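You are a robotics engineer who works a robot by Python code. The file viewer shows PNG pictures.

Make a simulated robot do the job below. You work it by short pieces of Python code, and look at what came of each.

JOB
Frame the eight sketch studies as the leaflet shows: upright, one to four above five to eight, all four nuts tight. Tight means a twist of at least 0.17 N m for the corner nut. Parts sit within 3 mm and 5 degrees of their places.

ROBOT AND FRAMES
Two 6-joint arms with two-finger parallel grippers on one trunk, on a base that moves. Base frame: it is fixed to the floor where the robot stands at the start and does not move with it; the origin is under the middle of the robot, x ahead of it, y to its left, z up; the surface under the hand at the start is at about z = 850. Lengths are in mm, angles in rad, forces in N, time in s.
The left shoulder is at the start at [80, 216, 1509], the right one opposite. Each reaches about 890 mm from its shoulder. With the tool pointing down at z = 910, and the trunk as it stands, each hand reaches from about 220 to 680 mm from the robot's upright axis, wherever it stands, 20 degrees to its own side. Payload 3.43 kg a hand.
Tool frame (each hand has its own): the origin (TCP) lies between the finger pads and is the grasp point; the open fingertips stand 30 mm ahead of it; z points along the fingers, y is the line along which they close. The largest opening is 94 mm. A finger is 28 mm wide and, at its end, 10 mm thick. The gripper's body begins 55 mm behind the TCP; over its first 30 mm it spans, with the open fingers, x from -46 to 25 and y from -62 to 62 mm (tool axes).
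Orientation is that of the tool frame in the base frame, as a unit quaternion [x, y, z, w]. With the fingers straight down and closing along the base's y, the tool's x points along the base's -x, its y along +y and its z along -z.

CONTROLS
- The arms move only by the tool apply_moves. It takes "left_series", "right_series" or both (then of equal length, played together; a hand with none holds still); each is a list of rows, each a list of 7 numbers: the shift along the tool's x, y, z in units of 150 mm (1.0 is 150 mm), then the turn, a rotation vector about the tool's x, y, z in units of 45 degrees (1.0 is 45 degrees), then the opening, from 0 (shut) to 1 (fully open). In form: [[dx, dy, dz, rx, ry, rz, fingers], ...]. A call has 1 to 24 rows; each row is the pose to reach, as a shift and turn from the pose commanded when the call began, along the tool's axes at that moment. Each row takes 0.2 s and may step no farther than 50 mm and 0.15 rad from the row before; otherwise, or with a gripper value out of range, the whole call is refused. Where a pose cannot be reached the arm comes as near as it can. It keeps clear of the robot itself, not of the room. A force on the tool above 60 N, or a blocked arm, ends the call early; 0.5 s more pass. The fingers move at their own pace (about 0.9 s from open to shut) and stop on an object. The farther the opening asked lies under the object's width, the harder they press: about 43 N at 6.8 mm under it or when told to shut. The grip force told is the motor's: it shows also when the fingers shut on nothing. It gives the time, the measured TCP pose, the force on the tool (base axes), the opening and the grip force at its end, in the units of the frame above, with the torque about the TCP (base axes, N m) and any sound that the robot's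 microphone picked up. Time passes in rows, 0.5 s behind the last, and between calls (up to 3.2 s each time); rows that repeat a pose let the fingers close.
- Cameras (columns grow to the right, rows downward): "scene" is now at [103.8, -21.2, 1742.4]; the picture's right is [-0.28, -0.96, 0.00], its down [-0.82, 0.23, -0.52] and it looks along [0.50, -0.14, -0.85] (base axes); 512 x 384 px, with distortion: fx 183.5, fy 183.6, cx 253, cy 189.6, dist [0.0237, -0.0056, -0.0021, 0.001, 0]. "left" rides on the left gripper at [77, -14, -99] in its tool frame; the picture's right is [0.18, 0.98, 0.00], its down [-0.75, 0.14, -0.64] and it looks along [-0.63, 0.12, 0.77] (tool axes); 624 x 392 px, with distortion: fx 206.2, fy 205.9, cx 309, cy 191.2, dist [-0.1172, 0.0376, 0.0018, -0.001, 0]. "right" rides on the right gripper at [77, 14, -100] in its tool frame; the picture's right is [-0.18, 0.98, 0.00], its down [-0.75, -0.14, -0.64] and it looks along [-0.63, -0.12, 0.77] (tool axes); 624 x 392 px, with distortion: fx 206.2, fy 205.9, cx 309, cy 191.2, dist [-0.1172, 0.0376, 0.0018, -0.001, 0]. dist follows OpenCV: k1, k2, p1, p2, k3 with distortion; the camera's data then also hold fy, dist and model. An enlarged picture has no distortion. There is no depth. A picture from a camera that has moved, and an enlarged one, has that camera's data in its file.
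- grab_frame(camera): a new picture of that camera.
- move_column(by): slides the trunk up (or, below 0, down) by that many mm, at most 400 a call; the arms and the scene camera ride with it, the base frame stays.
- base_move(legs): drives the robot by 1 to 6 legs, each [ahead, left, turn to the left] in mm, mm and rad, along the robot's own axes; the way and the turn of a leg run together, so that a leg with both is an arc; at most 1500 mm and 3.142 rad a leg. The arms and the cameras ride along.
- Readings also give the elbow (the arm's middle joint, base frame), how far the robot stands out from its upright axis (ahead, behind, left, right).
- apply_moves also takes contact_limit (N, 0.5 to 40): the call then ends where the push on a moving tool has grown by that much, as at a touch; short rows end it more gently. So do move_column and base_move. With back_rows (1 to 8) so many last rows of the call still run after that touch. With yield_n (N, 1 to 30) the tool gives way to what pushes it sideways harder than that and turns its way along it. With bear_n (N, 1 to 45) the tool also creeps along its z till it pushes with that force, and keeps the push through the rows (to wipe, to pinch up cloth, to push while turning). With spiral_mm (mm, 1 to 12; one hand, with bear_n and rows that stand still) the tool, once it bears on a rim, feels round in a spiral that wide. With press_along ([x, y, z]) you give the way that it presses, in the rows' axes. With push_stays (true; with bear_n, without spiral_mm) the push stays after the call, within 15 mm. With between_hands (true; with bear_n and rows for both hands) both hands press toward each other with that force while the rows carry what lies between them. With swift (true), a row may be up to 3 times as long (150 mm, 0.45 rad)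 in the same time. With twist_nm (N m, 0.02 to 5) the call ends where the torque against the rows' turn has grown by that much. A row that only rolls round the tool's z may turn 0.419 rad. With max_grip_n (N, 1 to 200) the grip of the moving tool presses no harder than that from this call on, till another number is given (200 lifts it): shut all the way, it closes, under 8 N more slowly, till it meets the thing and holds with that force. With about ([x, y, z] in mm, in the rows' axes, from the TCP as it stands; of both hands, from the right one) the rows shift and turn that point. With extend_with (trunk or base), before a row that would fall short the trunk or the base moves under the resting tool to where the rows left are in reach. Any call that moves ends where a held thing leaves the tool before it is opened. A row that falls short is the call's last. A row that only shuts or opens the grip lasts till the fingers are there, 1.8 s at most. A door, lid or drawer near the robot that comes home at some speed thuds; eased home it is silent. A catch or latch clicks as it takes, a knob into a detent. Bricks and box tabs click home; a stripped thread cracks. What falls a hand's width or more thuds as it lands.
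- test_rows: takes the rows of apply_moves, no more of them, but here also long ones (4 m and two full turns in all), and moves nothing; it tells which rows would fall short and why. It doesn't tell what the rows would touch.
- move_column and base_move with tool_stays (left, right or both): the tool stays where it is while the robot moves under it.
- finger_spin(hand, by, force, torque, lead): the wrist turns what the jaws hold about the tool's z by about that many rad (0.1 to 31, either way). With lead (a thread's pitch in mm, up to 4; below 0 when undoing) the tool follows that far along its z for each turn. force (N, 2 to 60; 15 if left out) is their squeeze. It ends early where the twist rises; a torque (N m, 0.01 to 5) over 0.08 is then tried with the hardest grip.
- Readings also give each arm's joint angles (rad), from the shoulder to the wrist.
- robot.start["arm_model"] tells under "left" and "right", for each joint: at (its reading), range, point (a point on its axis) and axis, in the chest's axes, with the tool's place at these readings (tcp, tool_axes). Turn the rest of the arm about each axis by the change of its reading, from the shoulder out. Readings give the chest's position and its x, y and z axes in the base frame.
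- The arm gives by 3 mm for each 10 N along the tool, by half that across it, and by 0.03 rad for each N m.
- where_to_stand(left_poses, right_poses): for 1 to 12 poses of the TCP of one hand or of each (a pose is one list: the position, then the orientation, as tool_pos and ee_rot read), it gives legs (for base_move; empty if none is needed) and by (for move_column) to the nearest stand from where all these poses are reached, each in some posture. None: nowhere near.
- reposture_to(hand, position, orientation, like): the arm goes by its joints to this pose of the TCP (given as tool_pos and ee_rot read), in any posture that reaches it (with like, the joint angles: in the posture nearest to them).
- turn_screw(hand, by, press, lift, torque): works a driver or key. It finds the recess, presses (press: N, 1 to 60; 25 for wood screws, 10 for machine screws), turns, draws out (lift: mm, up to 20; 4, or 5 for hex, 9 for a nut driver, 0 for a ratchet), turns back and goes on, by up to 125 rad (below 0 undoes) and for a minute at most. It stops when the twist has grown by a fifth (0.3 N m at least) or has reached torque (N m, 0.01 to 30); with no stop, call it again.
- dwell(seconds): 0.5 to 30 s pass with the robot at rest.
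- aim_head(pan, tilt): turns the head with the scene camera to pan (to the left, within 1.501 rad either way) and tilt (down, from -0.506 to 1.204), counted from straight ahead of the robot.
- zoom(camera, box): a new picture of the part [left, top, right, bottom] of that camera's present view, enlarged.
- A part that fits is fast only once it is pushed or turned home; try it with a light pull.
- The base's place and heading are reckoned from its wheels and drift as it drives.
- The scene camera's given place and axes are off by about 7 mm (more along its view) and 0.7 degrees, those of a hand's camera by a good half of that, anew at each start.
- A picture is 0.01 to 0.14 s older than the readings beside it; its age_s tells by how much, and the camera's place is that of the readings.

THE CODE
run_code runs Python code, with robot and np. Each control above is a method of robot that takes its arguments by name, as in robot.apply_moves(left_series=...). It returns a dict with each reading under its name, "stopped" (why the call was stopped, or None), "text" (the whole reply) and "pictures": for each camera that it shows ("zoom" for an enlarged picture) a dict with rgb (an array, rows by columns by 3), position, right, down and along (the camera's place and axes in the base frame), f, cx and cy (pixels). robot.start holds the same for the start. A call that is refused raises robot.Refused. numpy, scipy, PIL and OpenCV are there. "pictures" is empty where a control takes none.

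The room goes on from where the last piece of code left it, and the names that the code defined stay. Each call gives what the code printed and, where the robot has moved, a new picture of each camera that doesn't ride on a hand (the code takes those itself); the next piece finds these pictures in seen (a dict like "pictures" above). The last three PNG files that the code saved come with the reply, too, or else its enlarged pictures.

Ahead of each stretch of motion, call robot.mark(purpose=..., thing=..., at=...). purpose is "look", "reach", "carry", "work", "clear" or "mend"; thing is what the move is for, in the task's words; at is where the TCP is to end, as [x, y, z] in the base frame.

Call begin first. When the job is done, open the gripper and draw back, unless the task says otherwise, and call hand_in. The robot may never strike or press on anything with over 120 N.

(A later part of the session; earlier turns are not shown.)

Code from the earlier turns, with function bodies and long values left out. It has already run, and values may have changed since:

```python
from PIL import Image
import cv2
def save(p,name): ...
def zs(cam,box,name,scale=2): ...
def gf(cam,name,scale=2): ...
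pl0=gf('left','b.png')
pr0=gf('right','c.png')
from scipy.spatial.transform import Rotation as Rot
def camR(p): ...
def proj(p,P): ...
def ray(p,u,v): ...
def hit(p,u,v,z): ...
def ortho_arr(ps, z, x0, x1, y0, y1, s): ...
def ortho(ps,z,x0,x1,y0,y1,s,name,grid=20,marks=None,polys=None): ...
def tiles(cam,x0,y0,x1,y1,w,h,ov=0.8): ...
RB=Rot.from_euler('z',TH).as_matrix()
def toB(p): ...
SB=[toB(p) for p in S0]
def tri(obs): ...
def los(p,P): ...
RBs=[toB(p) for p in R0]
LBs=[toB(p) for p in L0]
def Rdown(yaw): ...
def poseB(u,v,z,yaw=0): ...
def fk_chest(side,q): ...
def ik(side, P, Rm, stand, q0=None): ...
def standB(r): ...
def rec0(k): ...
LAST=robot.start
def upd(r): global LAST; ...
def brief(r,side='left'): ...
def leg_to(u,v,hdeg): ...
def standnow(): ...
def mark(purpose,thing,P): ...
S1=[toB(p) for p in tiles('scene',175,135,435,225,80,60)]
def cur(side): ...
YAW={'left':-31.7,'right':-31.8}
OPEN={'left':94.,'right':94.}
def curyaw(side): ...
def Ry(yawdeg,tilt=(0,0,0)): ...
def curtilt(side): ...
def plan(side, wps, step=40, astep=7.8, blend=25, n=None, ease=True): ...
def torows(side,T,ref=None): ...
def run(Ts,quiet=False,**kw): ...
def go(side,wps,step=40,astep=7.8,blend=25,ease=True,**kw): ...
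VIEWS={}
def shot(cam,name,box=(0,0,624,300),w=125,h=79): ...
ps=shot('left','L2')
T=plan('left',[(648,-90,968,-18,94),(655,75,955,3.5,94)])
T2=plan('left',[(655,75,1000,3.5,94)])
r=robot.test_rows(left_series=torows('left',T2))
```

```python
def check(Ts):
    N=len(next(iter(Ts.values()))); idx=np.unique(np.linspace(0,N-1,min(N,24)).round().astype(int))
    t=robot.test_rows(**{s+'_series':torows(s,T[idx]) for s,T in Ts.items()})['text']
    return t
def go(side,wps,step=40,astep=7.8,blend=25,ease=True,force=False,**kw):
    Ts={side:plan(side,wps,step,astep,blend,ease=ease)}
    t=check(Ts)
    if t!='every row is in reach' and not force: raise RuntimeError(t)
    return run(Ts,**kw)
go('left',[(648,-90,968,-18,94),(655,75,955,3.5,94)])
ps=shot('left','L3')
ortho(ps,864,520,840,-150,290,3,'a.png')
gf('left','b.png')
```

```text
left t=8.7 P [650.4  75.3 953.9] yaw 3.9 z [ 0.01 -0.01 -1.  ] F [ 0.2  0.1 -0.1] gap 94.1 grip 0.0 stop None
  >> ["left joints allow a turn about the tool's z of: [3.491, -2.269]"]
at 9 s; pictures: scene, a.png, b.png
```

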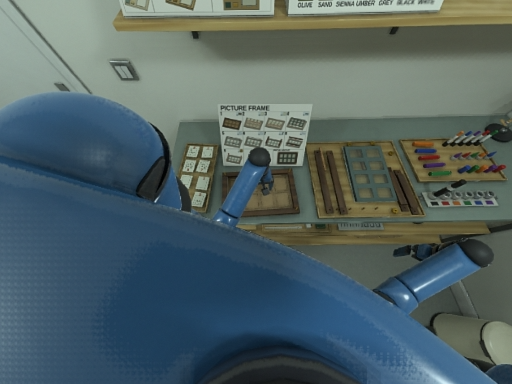

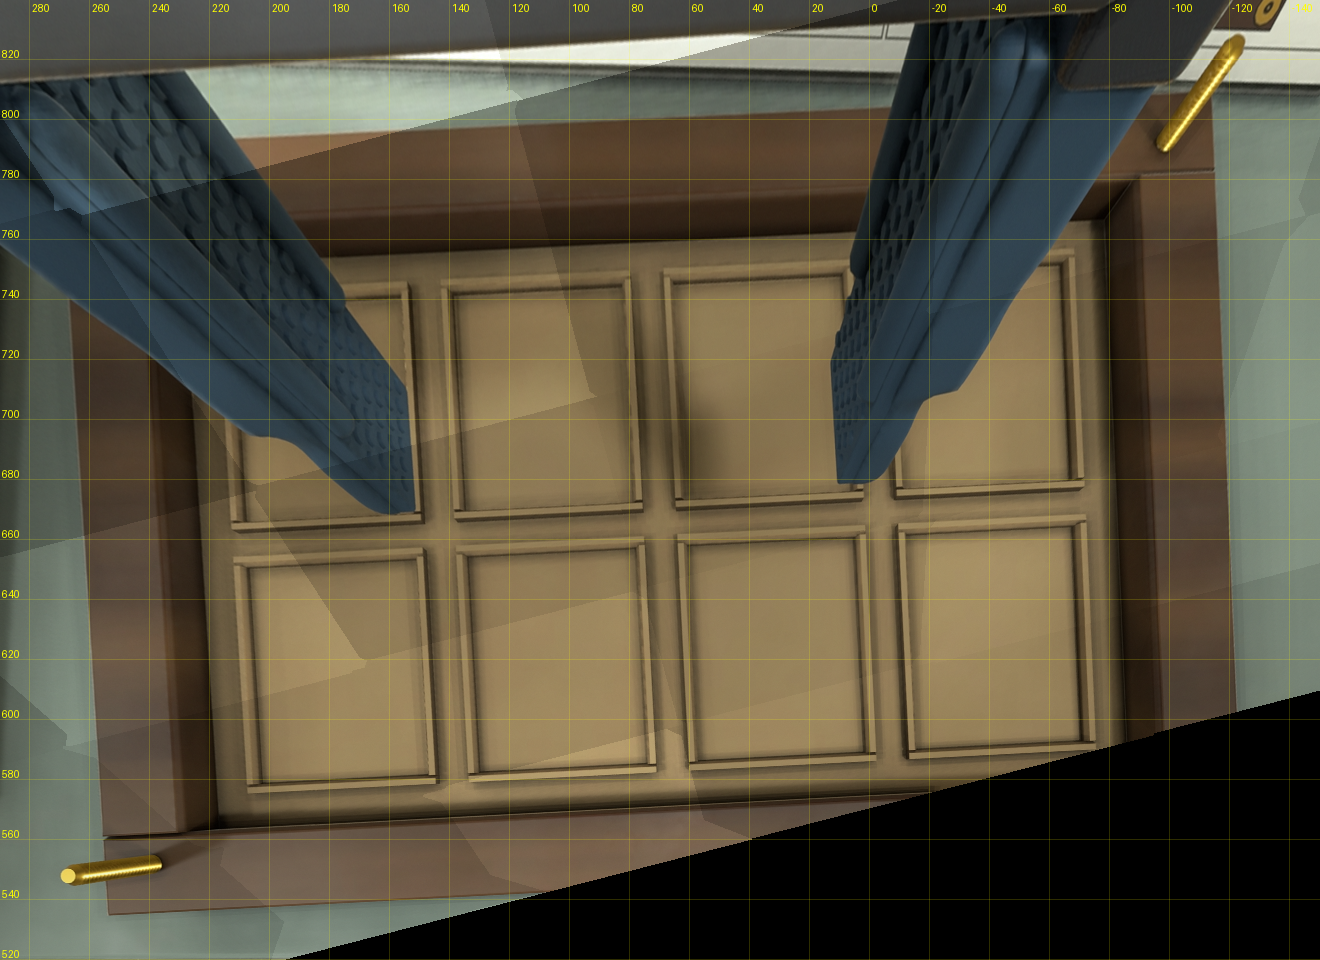

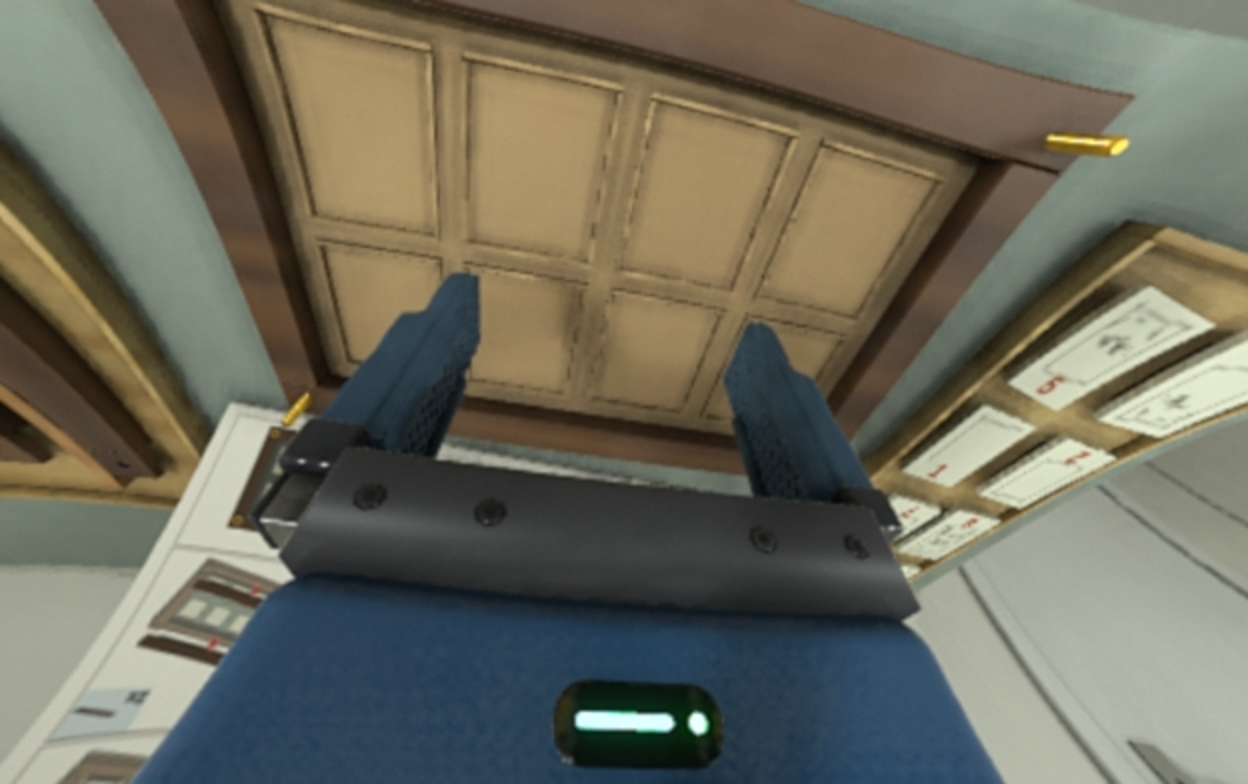

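```python
S2=shot('scene','S2',(175,135,435,225),80,60)
zs('left',[440,100,624,300],'a.png')
ortho(S2,858,500,1020,-720,-150,2,'b.png')
ortho(S2,858,500,1020,-150,520,1.8,'c.png')
p=VIEWS['L3']['ps'][0]; print(p['position'],p['along'],p['right'])
P,R=cur('left'); print(R.T@(p['position']-P),R.T@camR(p))
print(LAST['left_tool_pos'],LAST['left_ee_rot'],LAST['chest position'])
q=robot.grab_frame(camera='left'); print(q.keys())
```

```text
[ 575.09   56.12 1051.6 ] [ 0.63  0.16 -0.76] [-0.25  0.97 -0.  ]
[ 75.8  -14.53 -98.12] [[ 0.18 -0.75 -0.63]
 [ 0.98  0.14  0.12]
 [-0.   -0.64  0.77]]
[646.7, -102.4, 953.9] [0.102, 0.995, -0.003, 0.003] [209.8, 52.0, 1429.8]
dict_keys(['stopped', 'text', 'taken', 'pictures'])
at 9 s; pictures: a.png, b.png, c.png
```

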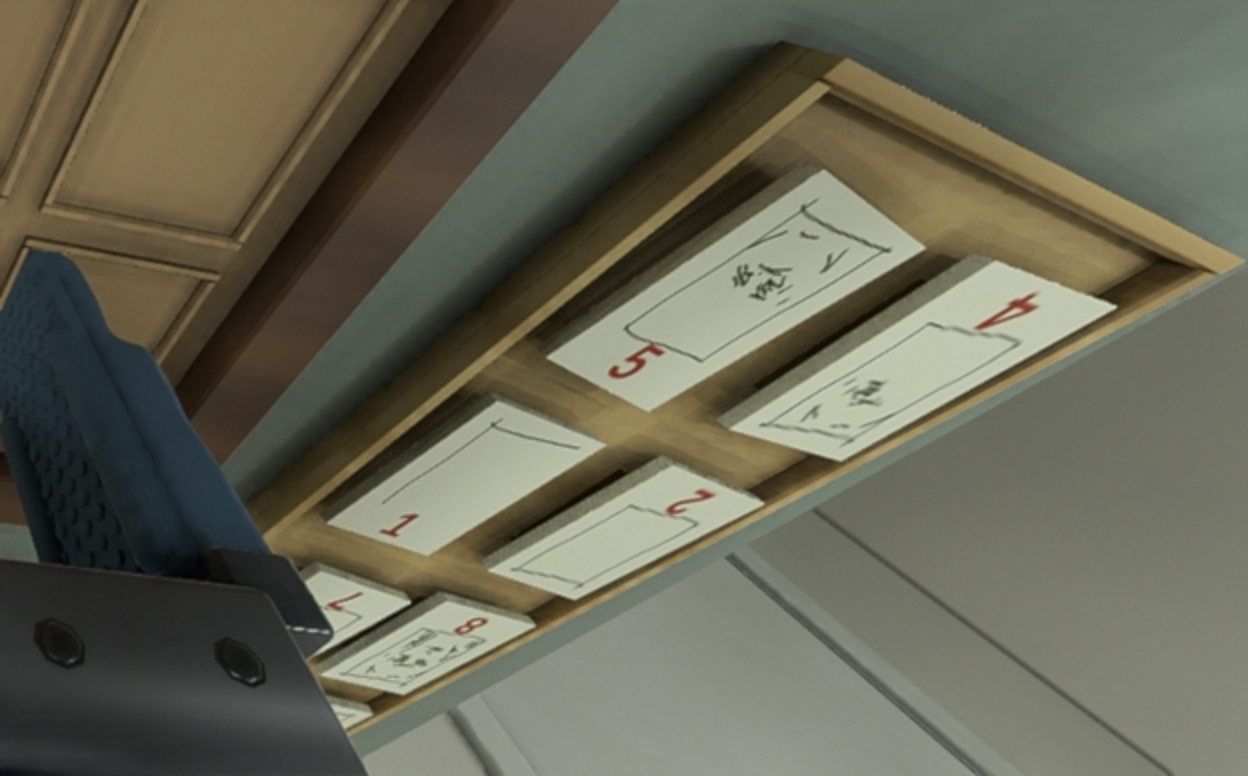

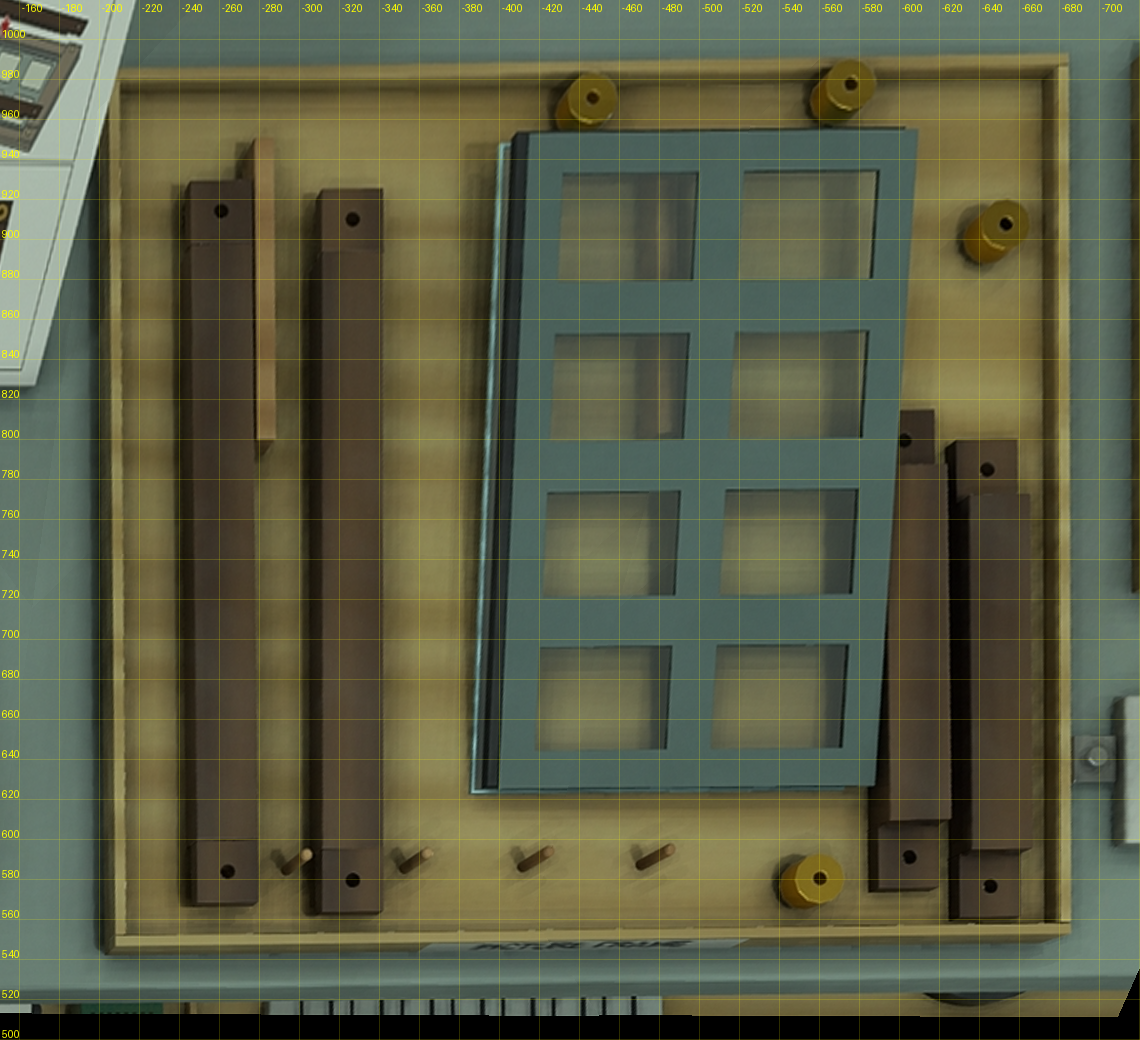

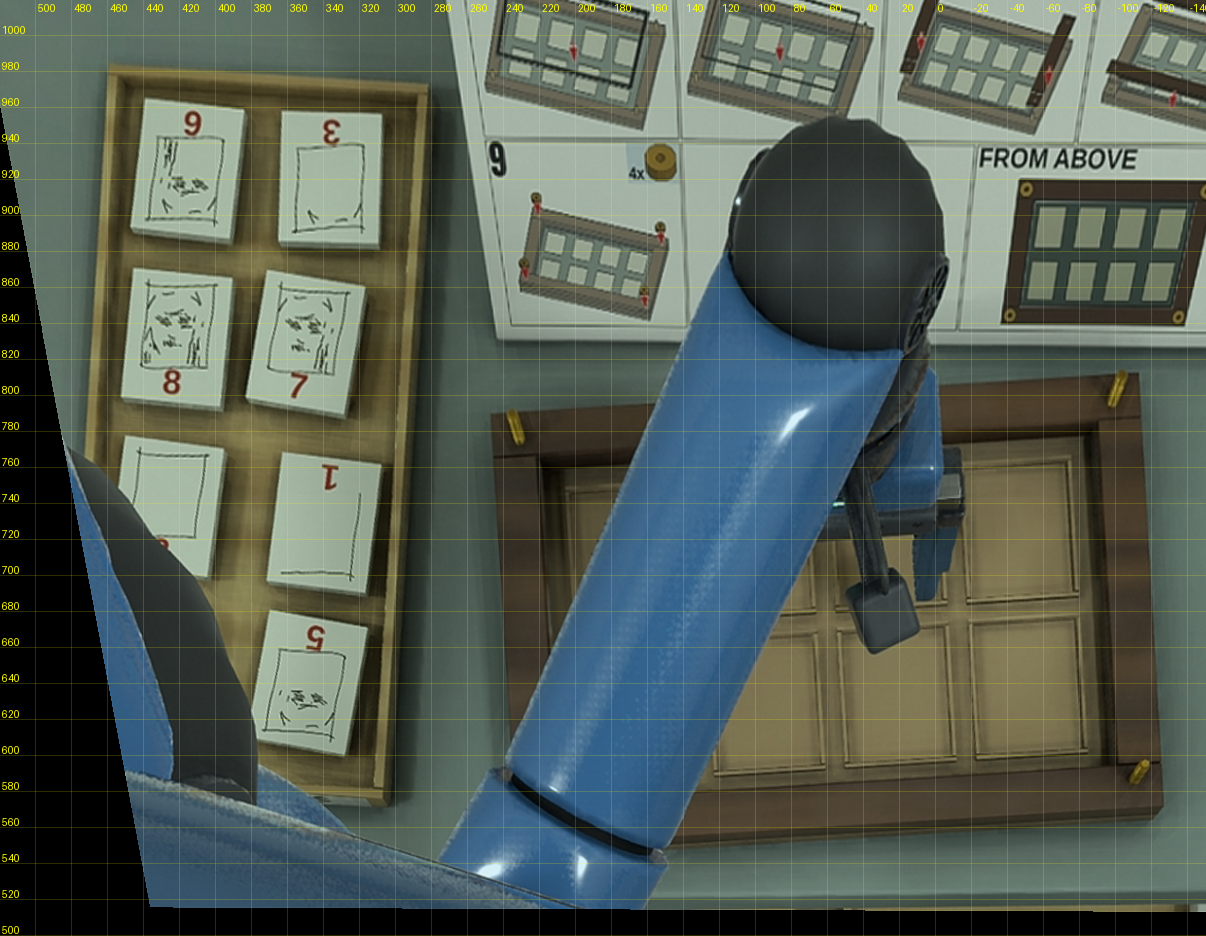

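```python
CAMT={}
for s,p in (('left',pl0),('right',pr0)):
    Rt=Rot.from_quat(robot.start[s+'_ee_rot']).as_matrix(); Pt=np.array(robot.start[s+'_tool_pos'])
    CAMT[s]=(Rt.T@(p['position']-Pt),Rt.T@camR(p)); print(CAMT[s][0],CAMT[s][1].round(4).tolist())
def toolfrom(p,s):
    R=camR(p)@CAMT[s][1].T; return p['position']-R@CAMT[s][0],R
def cur(side):
    return toolfrom(toB(robot.grab_frame(camera=side)['pictures'][side]),side)
print(cur('left'))
mark('reach','sketch study 1',[722,350,890])
go('left',[(690,250,952,90,86)])
ps=shot('left','L4'); print(cur('left'))
ortho(ps,870,560,980,180,500,3,'a.png')
go('left',[(722,350,945,174,76)])
ps=shot('left','L5'); print(cur('left'))
ortho(ps,870,560,980,180,500,3,'b.png')
gf('left','c.png')
```

```text
[ 78.17 -14.26 -99.87] [[0.1865, -0.7525, -0.6317], [0.9825, 0.1441, 0.1183], [0.002, -0.6427, 0.7661]]
[  77.77   17.36 -100.9 ] [[-0.1867, -0.7536, -0.6302], [0.9824, -0.1441, -0.1187], [-0.0014, -0.6413, 0.7673]]
(array([652.54,  75.2 , 951.97]), array([[-1.  , -0.06,  0.  ],
       [-0.06,  1.  , -0.  ],
       [-0.  , -0.  , -1.  ]]))
left t=11.9 P [690.5 249.8 953. ] yaw 90.1 z [ 0.  0. -1.] F [-0.1 -0.5 -0.3] gap 86.1 grip 0.1 stop None
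  >> ["left joints allow a turn about the tool's z of: [4.538, -1.396]"]
(array([690.08, 249.64, 951.74]), array([[ 0., -1., -0.],
       [-1.,  0., -0.],
       [ 0.,  0., -1.]]))
left t=14.9 P [722.5 350.9 945.8] yaw 173.9 z [ 0. -0. -1.] F [-0.1  0.4  0.3] gap 76.0 grip 0.1 stop None
  >> ["left joints allow a turn about the tool's z of: [5.76, -0.175]"]
(array([720.56, 350.75, 946.12]), array([[ 0.99, -0.11,  0.  ],
       [-0.11, -0.99, -0.01],
       [ 0.  ,  0.01, -1.  ]]))
at 15 s; pictures: scene, a.png, b.png, c.png
```

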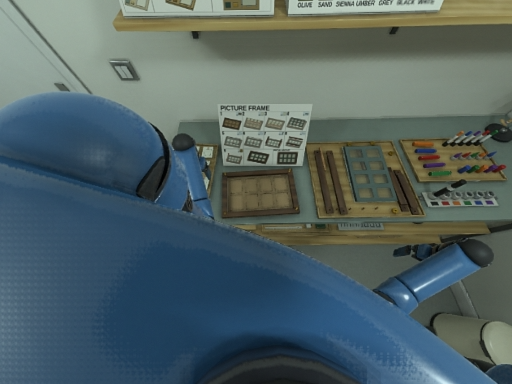

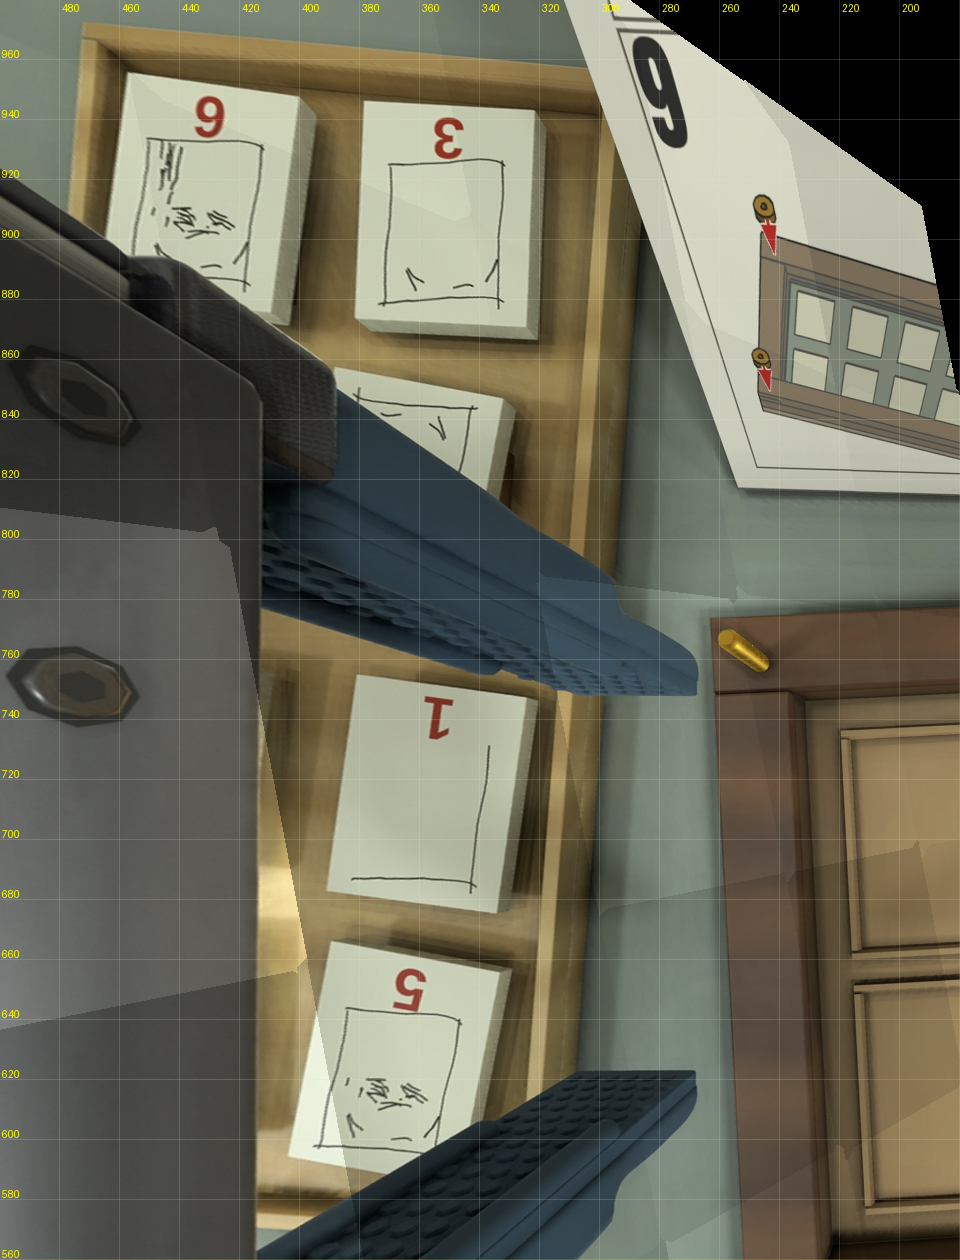

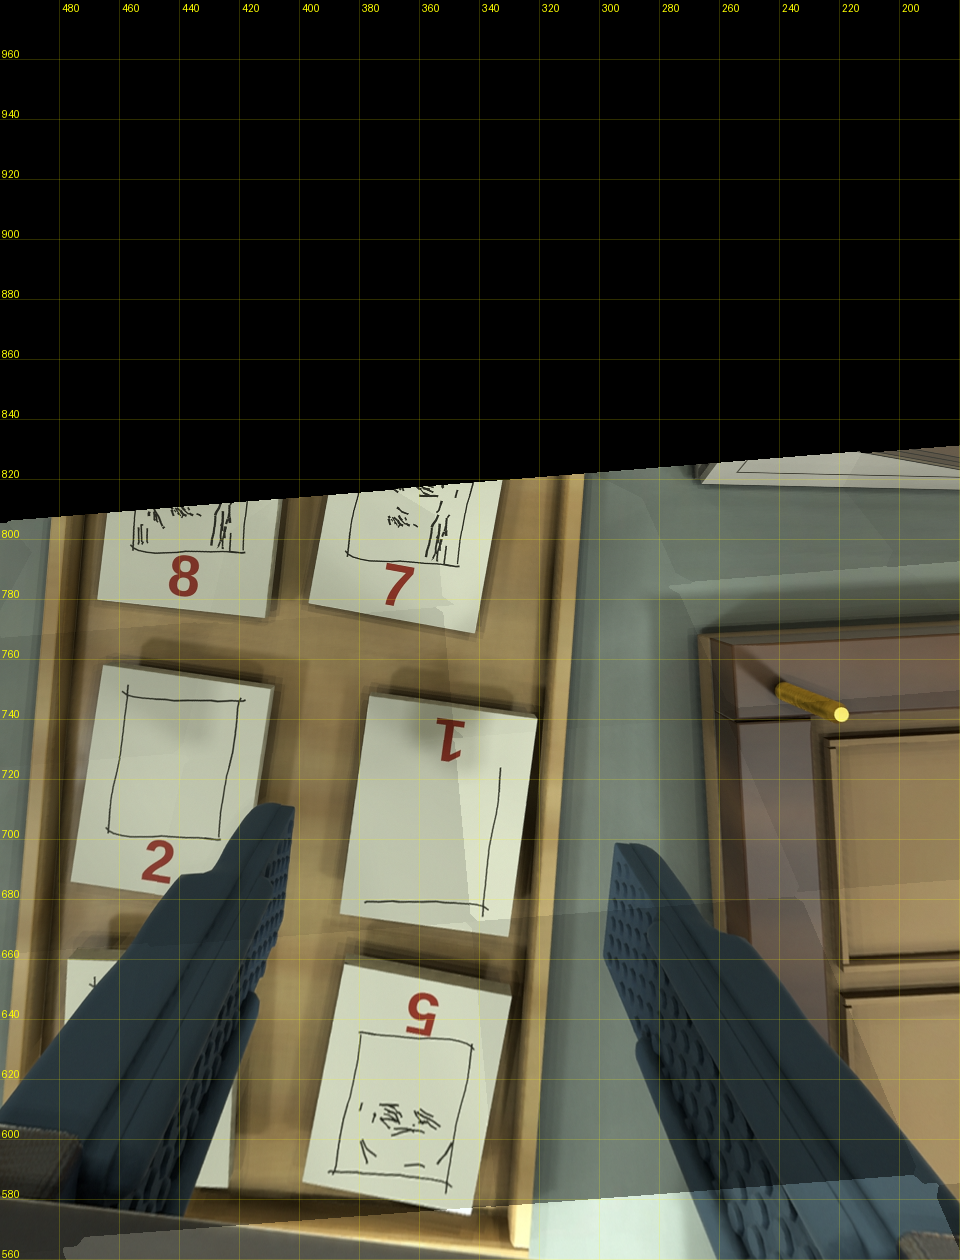

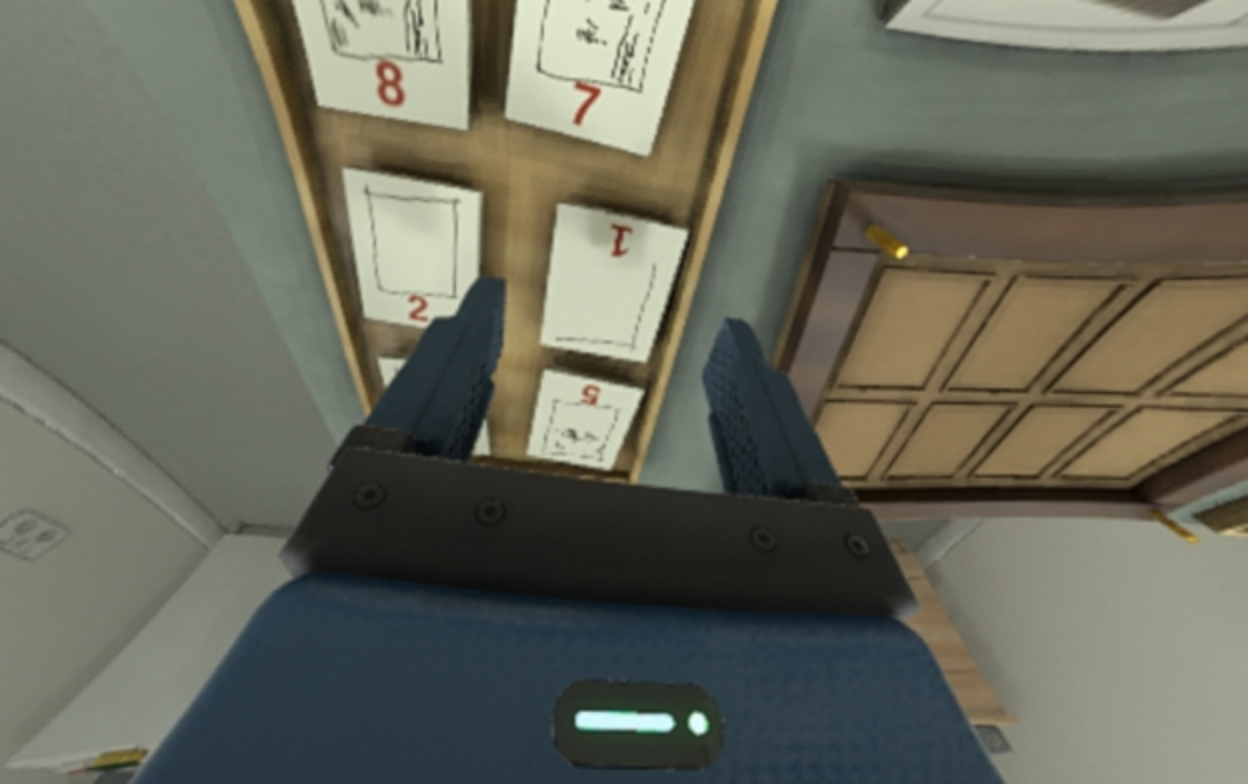

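```python
print(LAST['pictures'].keys())
for k,p in LAST['pictures'].items():
    if k in('left','right'):
        Rt=Rot.from_quat(LAST[k+'_ee_rot']).as_matrix(); Pt=np.array(LAST[k+'_tool_pos'])
        print(k,Rt.T@(p['position']-Pt),p['position'])
for i in range(3):
    for k in ('left','right'):
        p=robot.grab_frame(camera=k)['pictures'][k]; print(k,p['position'],p['along'].tolist(),p['age_s'])
for n in ('L1','L2','L3','L4','L5'):
    print(n,np.array([p['position'] for p in VIEWS[n]['ps']]).std(0))
print(LAST['text'])
```

```text
dict_keys([])
left [ 866.2  128.9 1046.1] [-0.6304, 0.1198, -0.767] 0.025
right [ 150.  -518.  1019.6] [0.3417, -0.544, -0.7664] 0.051
left [ 866.2  128.9 1046.1] [-0.6304, 0.1198, -0.767] 0.025
right [ 150.  -518.  1019.6] [0.3417, -0.544, -0.7664] 0.051
left [ 866.2  128.9 1046.1] [-0.6304, 0.1198, -0.767] 0.025
right [ 150.  -518.  1019.6] [0.3417, -0.544, -0.7664] 0.051
L1 [0. 0. 0.]
L2 [0. 0. 0.]
L3 [0. 0. 0.]
L4 [0. 0. 0.]
L5 [0. 0. 0.]
time: 14.9
left_tool_pos: [790.3, 143.7, 945.8]
left_ee_rot: [0.982, -0.188, 0.001, 0.002]
left_wrist_force: [0.0, 0.4, 0.3]
left_ft_torque: [-0.03, 0.01, -0.01]
left_finger_gap: 76.0
left_grip_force: 0.1
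left_joint angles: [0.838, 0.058, 0.0, 1.89, 0.005, -1.946, 2.754]
left_elbow: [480.0, 141.8, 1072.2]
right_tool_pos: [192.9, -585.8, 919.7]
right_ee_rot: [0.402, 0.915, 0.0, 0.0]
right_wrist_force: [-0.3, 0.1, -0.1]
right_ft_torque: [-0.01, 0.02, 0.01]
right_finger_gap: 94.0
right_grip_force: 0.1
right_joint angles: [0.546, 0.244, 0.0, 1.56, 0.0, -1.806, -0.546]
right_elbow: [128.3, -274.0, 1086.2]
left joints allow a turn about the tool's z of: [5.76, -0.175]
trunk travel left (down, up): [-760.0, 80.0]
robot x, y, heading: [209.8, 54.3, -0.83]
stands out: [509.0, 408.0, 559.0, 507.0]
chest position: [209.7, 51.9, 1429.8]
chest axes: [[0.6774, -0.7356, -0.0001], [0.7356, 0.6774, 0.0001], [0.0, -0.0001, 1.0]]
head pan, tilt: [0.55, 1.1]
at 15 s; pictures: none, as the robot has not moved
```

```python
CAMT['left']=(np.array([77.,-14.1,-99.3]),Rot.from_matrix(CAMT['left'][1]).as_matrix())
def nomR(sg):
    a=np.array([-0.6311,0.1186*sg,0.7666]); a/=np.linalg.norm(a)
    r=np.array([0.1847*sg,0.9828,0]); r-=a*(a@r); r/=np.linalg.norm(r)
    return np.stack([r,np.cross(a,r),a],1)
CAMT={'left':(np.array([77.,-14.3,-99.4]),nomR(1)),'right':(np.array([77.,14.3,-99.6]),nomR(-1))}
VIEWS['L0']=dict(cam='left',ps=LBs); VIEWS['R0']=dict(cam='right',ps=RBs); VIEWS['S0']=dict(cam='scene',ps=SB)
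def plane_img(ps,O,A,B,W,H,s):
    # pixel (i,j) -> O + A*j/s + B*i/s
    P=O+A*(np.arange(W)[None,:,None]/s)+B*(np.arange(H)[:,None,None]/s)
    out=np.zeros((H,W,3),np.uint8); best=np.full((H,W),-1e9)
    for p in ps:
        uv=proj(p,P).astype(np.float32); h,w=p['rgb'].shape[:2]
        m=np.minimum(np.minimum(uv[...,0],w-1-uv[...,0]),np.minimum(uv[...,1],h-1-uv[...,1]))
        ok=(m>0)&(m>best)
        if ok.any():
            im=cv2.remap(p['rgb'],uv[...,0],uv[...,1],cv2.INTER_CUBIC); out[ok]=im[ok]; best[ok]=m[ok]
    return out
def hp(im):
    g=np.log(im.astype(np.float32)[...,1]+10); return cv2.GaussianBlur(g,(0,0),1.2)-cv2.GaussianBlur(g,(0,0),6)
def match(a,b,x,y,h=20,sr=40):
    if x<h+sr or y<h+sr or x+h+sr>=a.shape[1] or y+h+sr>=a.shape[0]: return None
    c=cv2.matchTemplate(b[y-h-sr:y+h+sr+1,x-h-sr:x+h+sr+1],a[y-h:y+h+1,x-h:x+h+1],cv2.TM_CCOEFF_NORMED)
    _,m,_,(j,i)=cv2.minMaxLoc(c)
    if not(0<i<2*sr and 0<j<2*sr): return None
    dx=.5*(c[i,j-1]-c[i,j+1])/(c[i,j-1]-2*m+c[i,j+1]); dy=.5*(c[i-1,j]-c[i+1,j])/(c[i-1,j]-2*m+c[i+1,j])
    return m,x+j-sr+dx,y+i-sr+dy
TRK=[]
def tracks(names,refs,O,A,B,W,H,s,tag,thr=.8,mask=None):
    ims={n:plane_img(VIEWS[n]['ps'],O,A,B,W,H,s) for n in names}; g={n:hp(ims[n]) for n in names}
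    out=[]
    for rf in refs:
        gr=ims[rf].astype(np.float32).mean(2)
        mk=(cv2.erode((cv2.medianBlur(ims[rf][...,1],21)>140).astype(np.uint8),np.ones((31,31)))>0).astype(np.uint8)
        f=cv2.goodFeaturesToTrack(g[rf],80,.05,24,mask=mk,blockSize=13)
        if f is None: continue
        for x,y in f[:,0].astype(int):
            ob={rf:O+A*x/s+B*y/s}
            for n in names:
                if n==rf: continue
                m=match(g[rf],g[n],x,y)
                if m and m[0]>thr: ob[n]=O+A*m[1]/s+B*m[2]/s
            if len(ob)>1: out.append(dict(tag=tag,ob=ob))
    return out,ims
t1,ims=tracks(['L0','L3','L4','L5'],['L4','L5'],np.array([1000.,520,870]),np.array([0,-1.,0]),np.array([-1.,0,0]),720,1380,3,'card')
lb_=np.array([174.,0,245]); lb_/=np.linalg.norm(lb_)
t2,ims2=tracks(['L0','L1','L2','L3','L4'],['L2','L4','L3'],np.array([820.,290,850])+lb_*260,np.array([0,-1.,0]),-lb_,1440,840,3,'leaf')
from collections import Counter
print(Counter(tuple(sorted(t['ob'])) for t in t1)); print(Counter(tuple(sorted(t['ob'])) for t in t2))
Image.fromarray(np.hstack([ims[n] for n in ims])).resize((1440,690)).save('a.png')
Image.fromarray(np.vstack([np.hstack([ims2['L0'],ims2['L2']]),np.hstack([ims2['L3'],ims2['L4']])])).resize((1440,840)).save('b.png')
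```

```text
Counter({('L3', 'L4', 'L5'): 6, ('L4', 'L5'): 6, ('L0', 'L3', 'L4', 'L5'): 2, ('L0', 'L5'): 2, ('L3', 'L4'): 1, ('L0', 'L4', 'L5'): 1})
Counter({('L1', 'L2'): 5, ('L0', 'L1', 'L2', 'L3'): 2, ('L0', 'L1', 'L2'): 1, ('L2', 'L4'): 1, ('L0', 'L2', 'L4'): 1, ('L0', 'L3'): 1})
at 15 s; pictures: a.png, b.png
```

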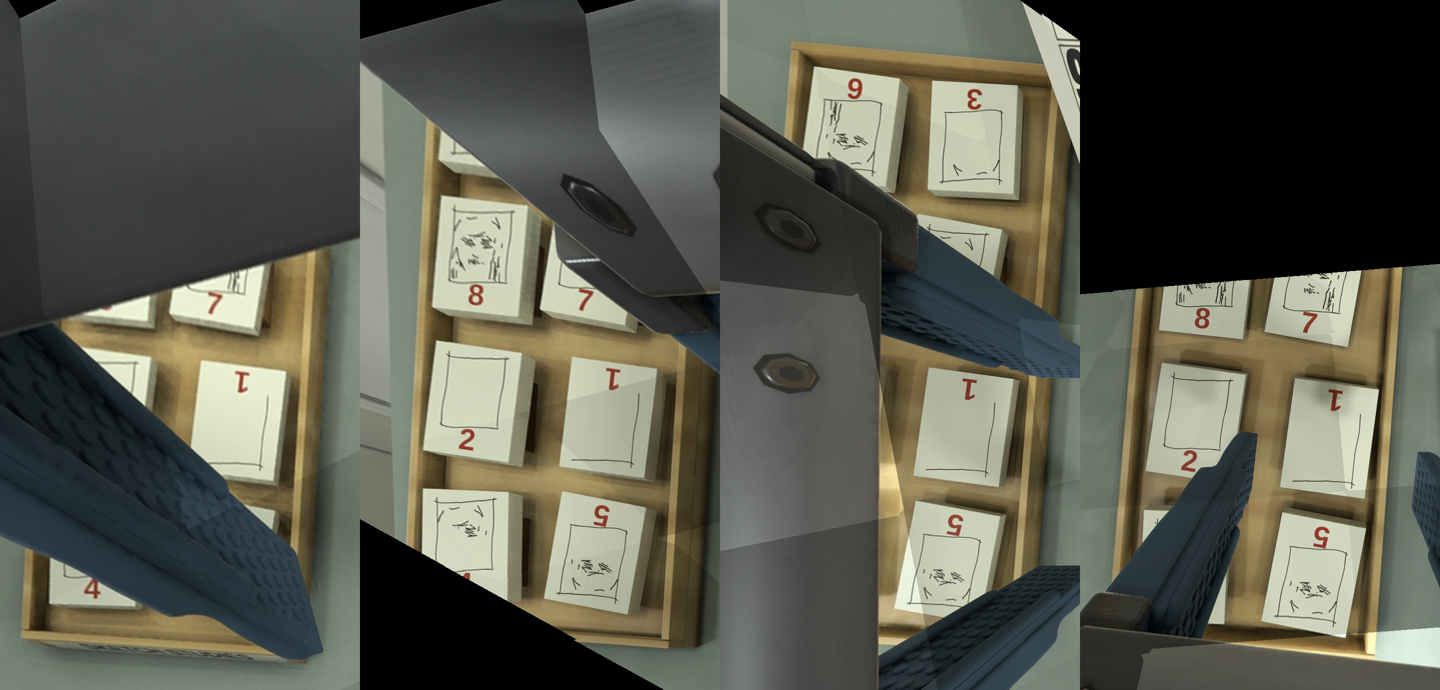

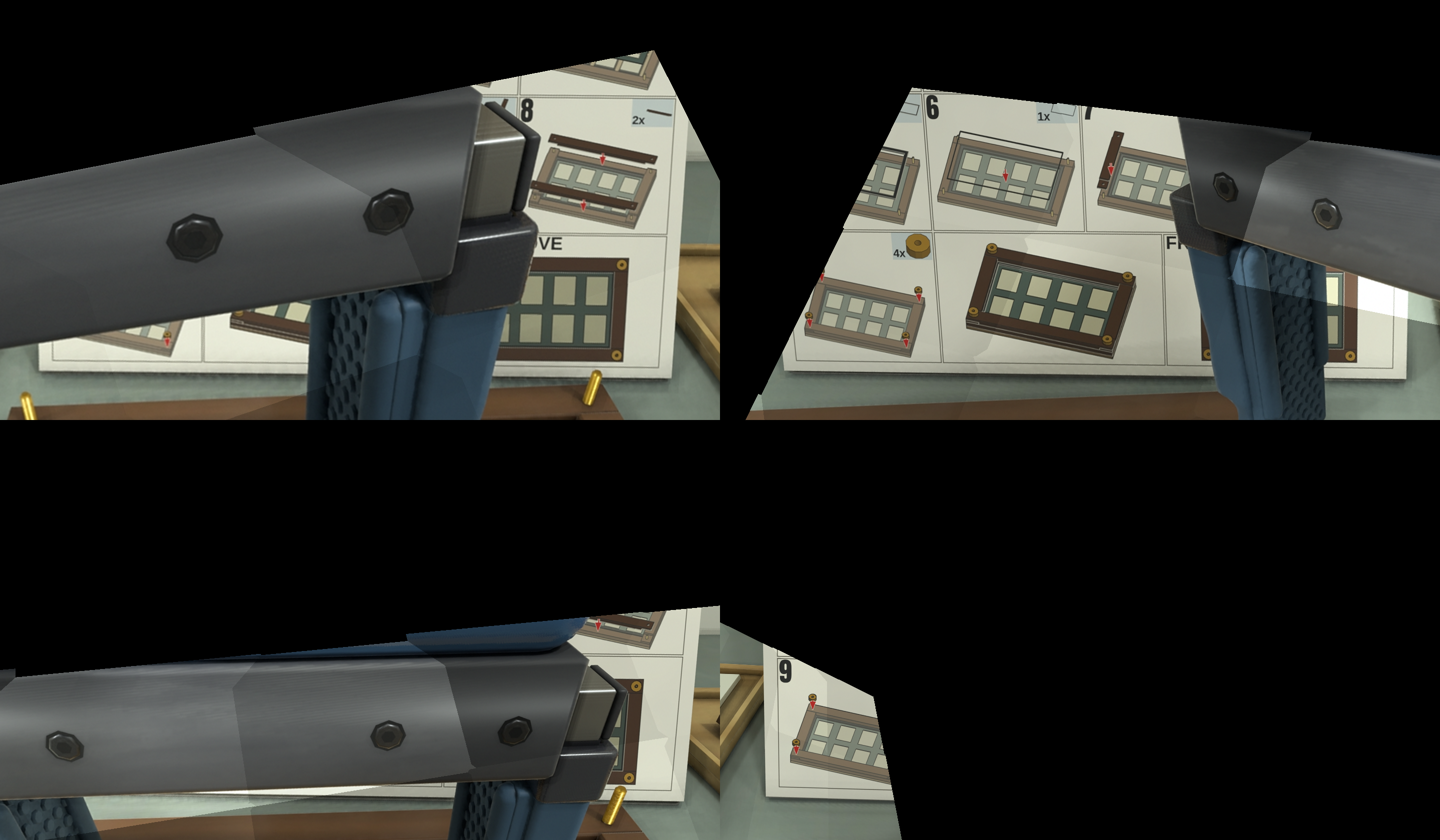

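```python
ortho(VIEWS['L3']['ps'],864,560,680,-20,150,7,'a.png',grid=10)
ortho(VIEWS['L5']['ps'],864,540,790,-120,280,3.4,'b.png',grid=20)
ortho(VIEWS['L4']['ps'],864,520,790,130,290,4.5,'c.png',grid=20)
```

```text
at 15 s; pictures: a.png, b.png, c.png
```

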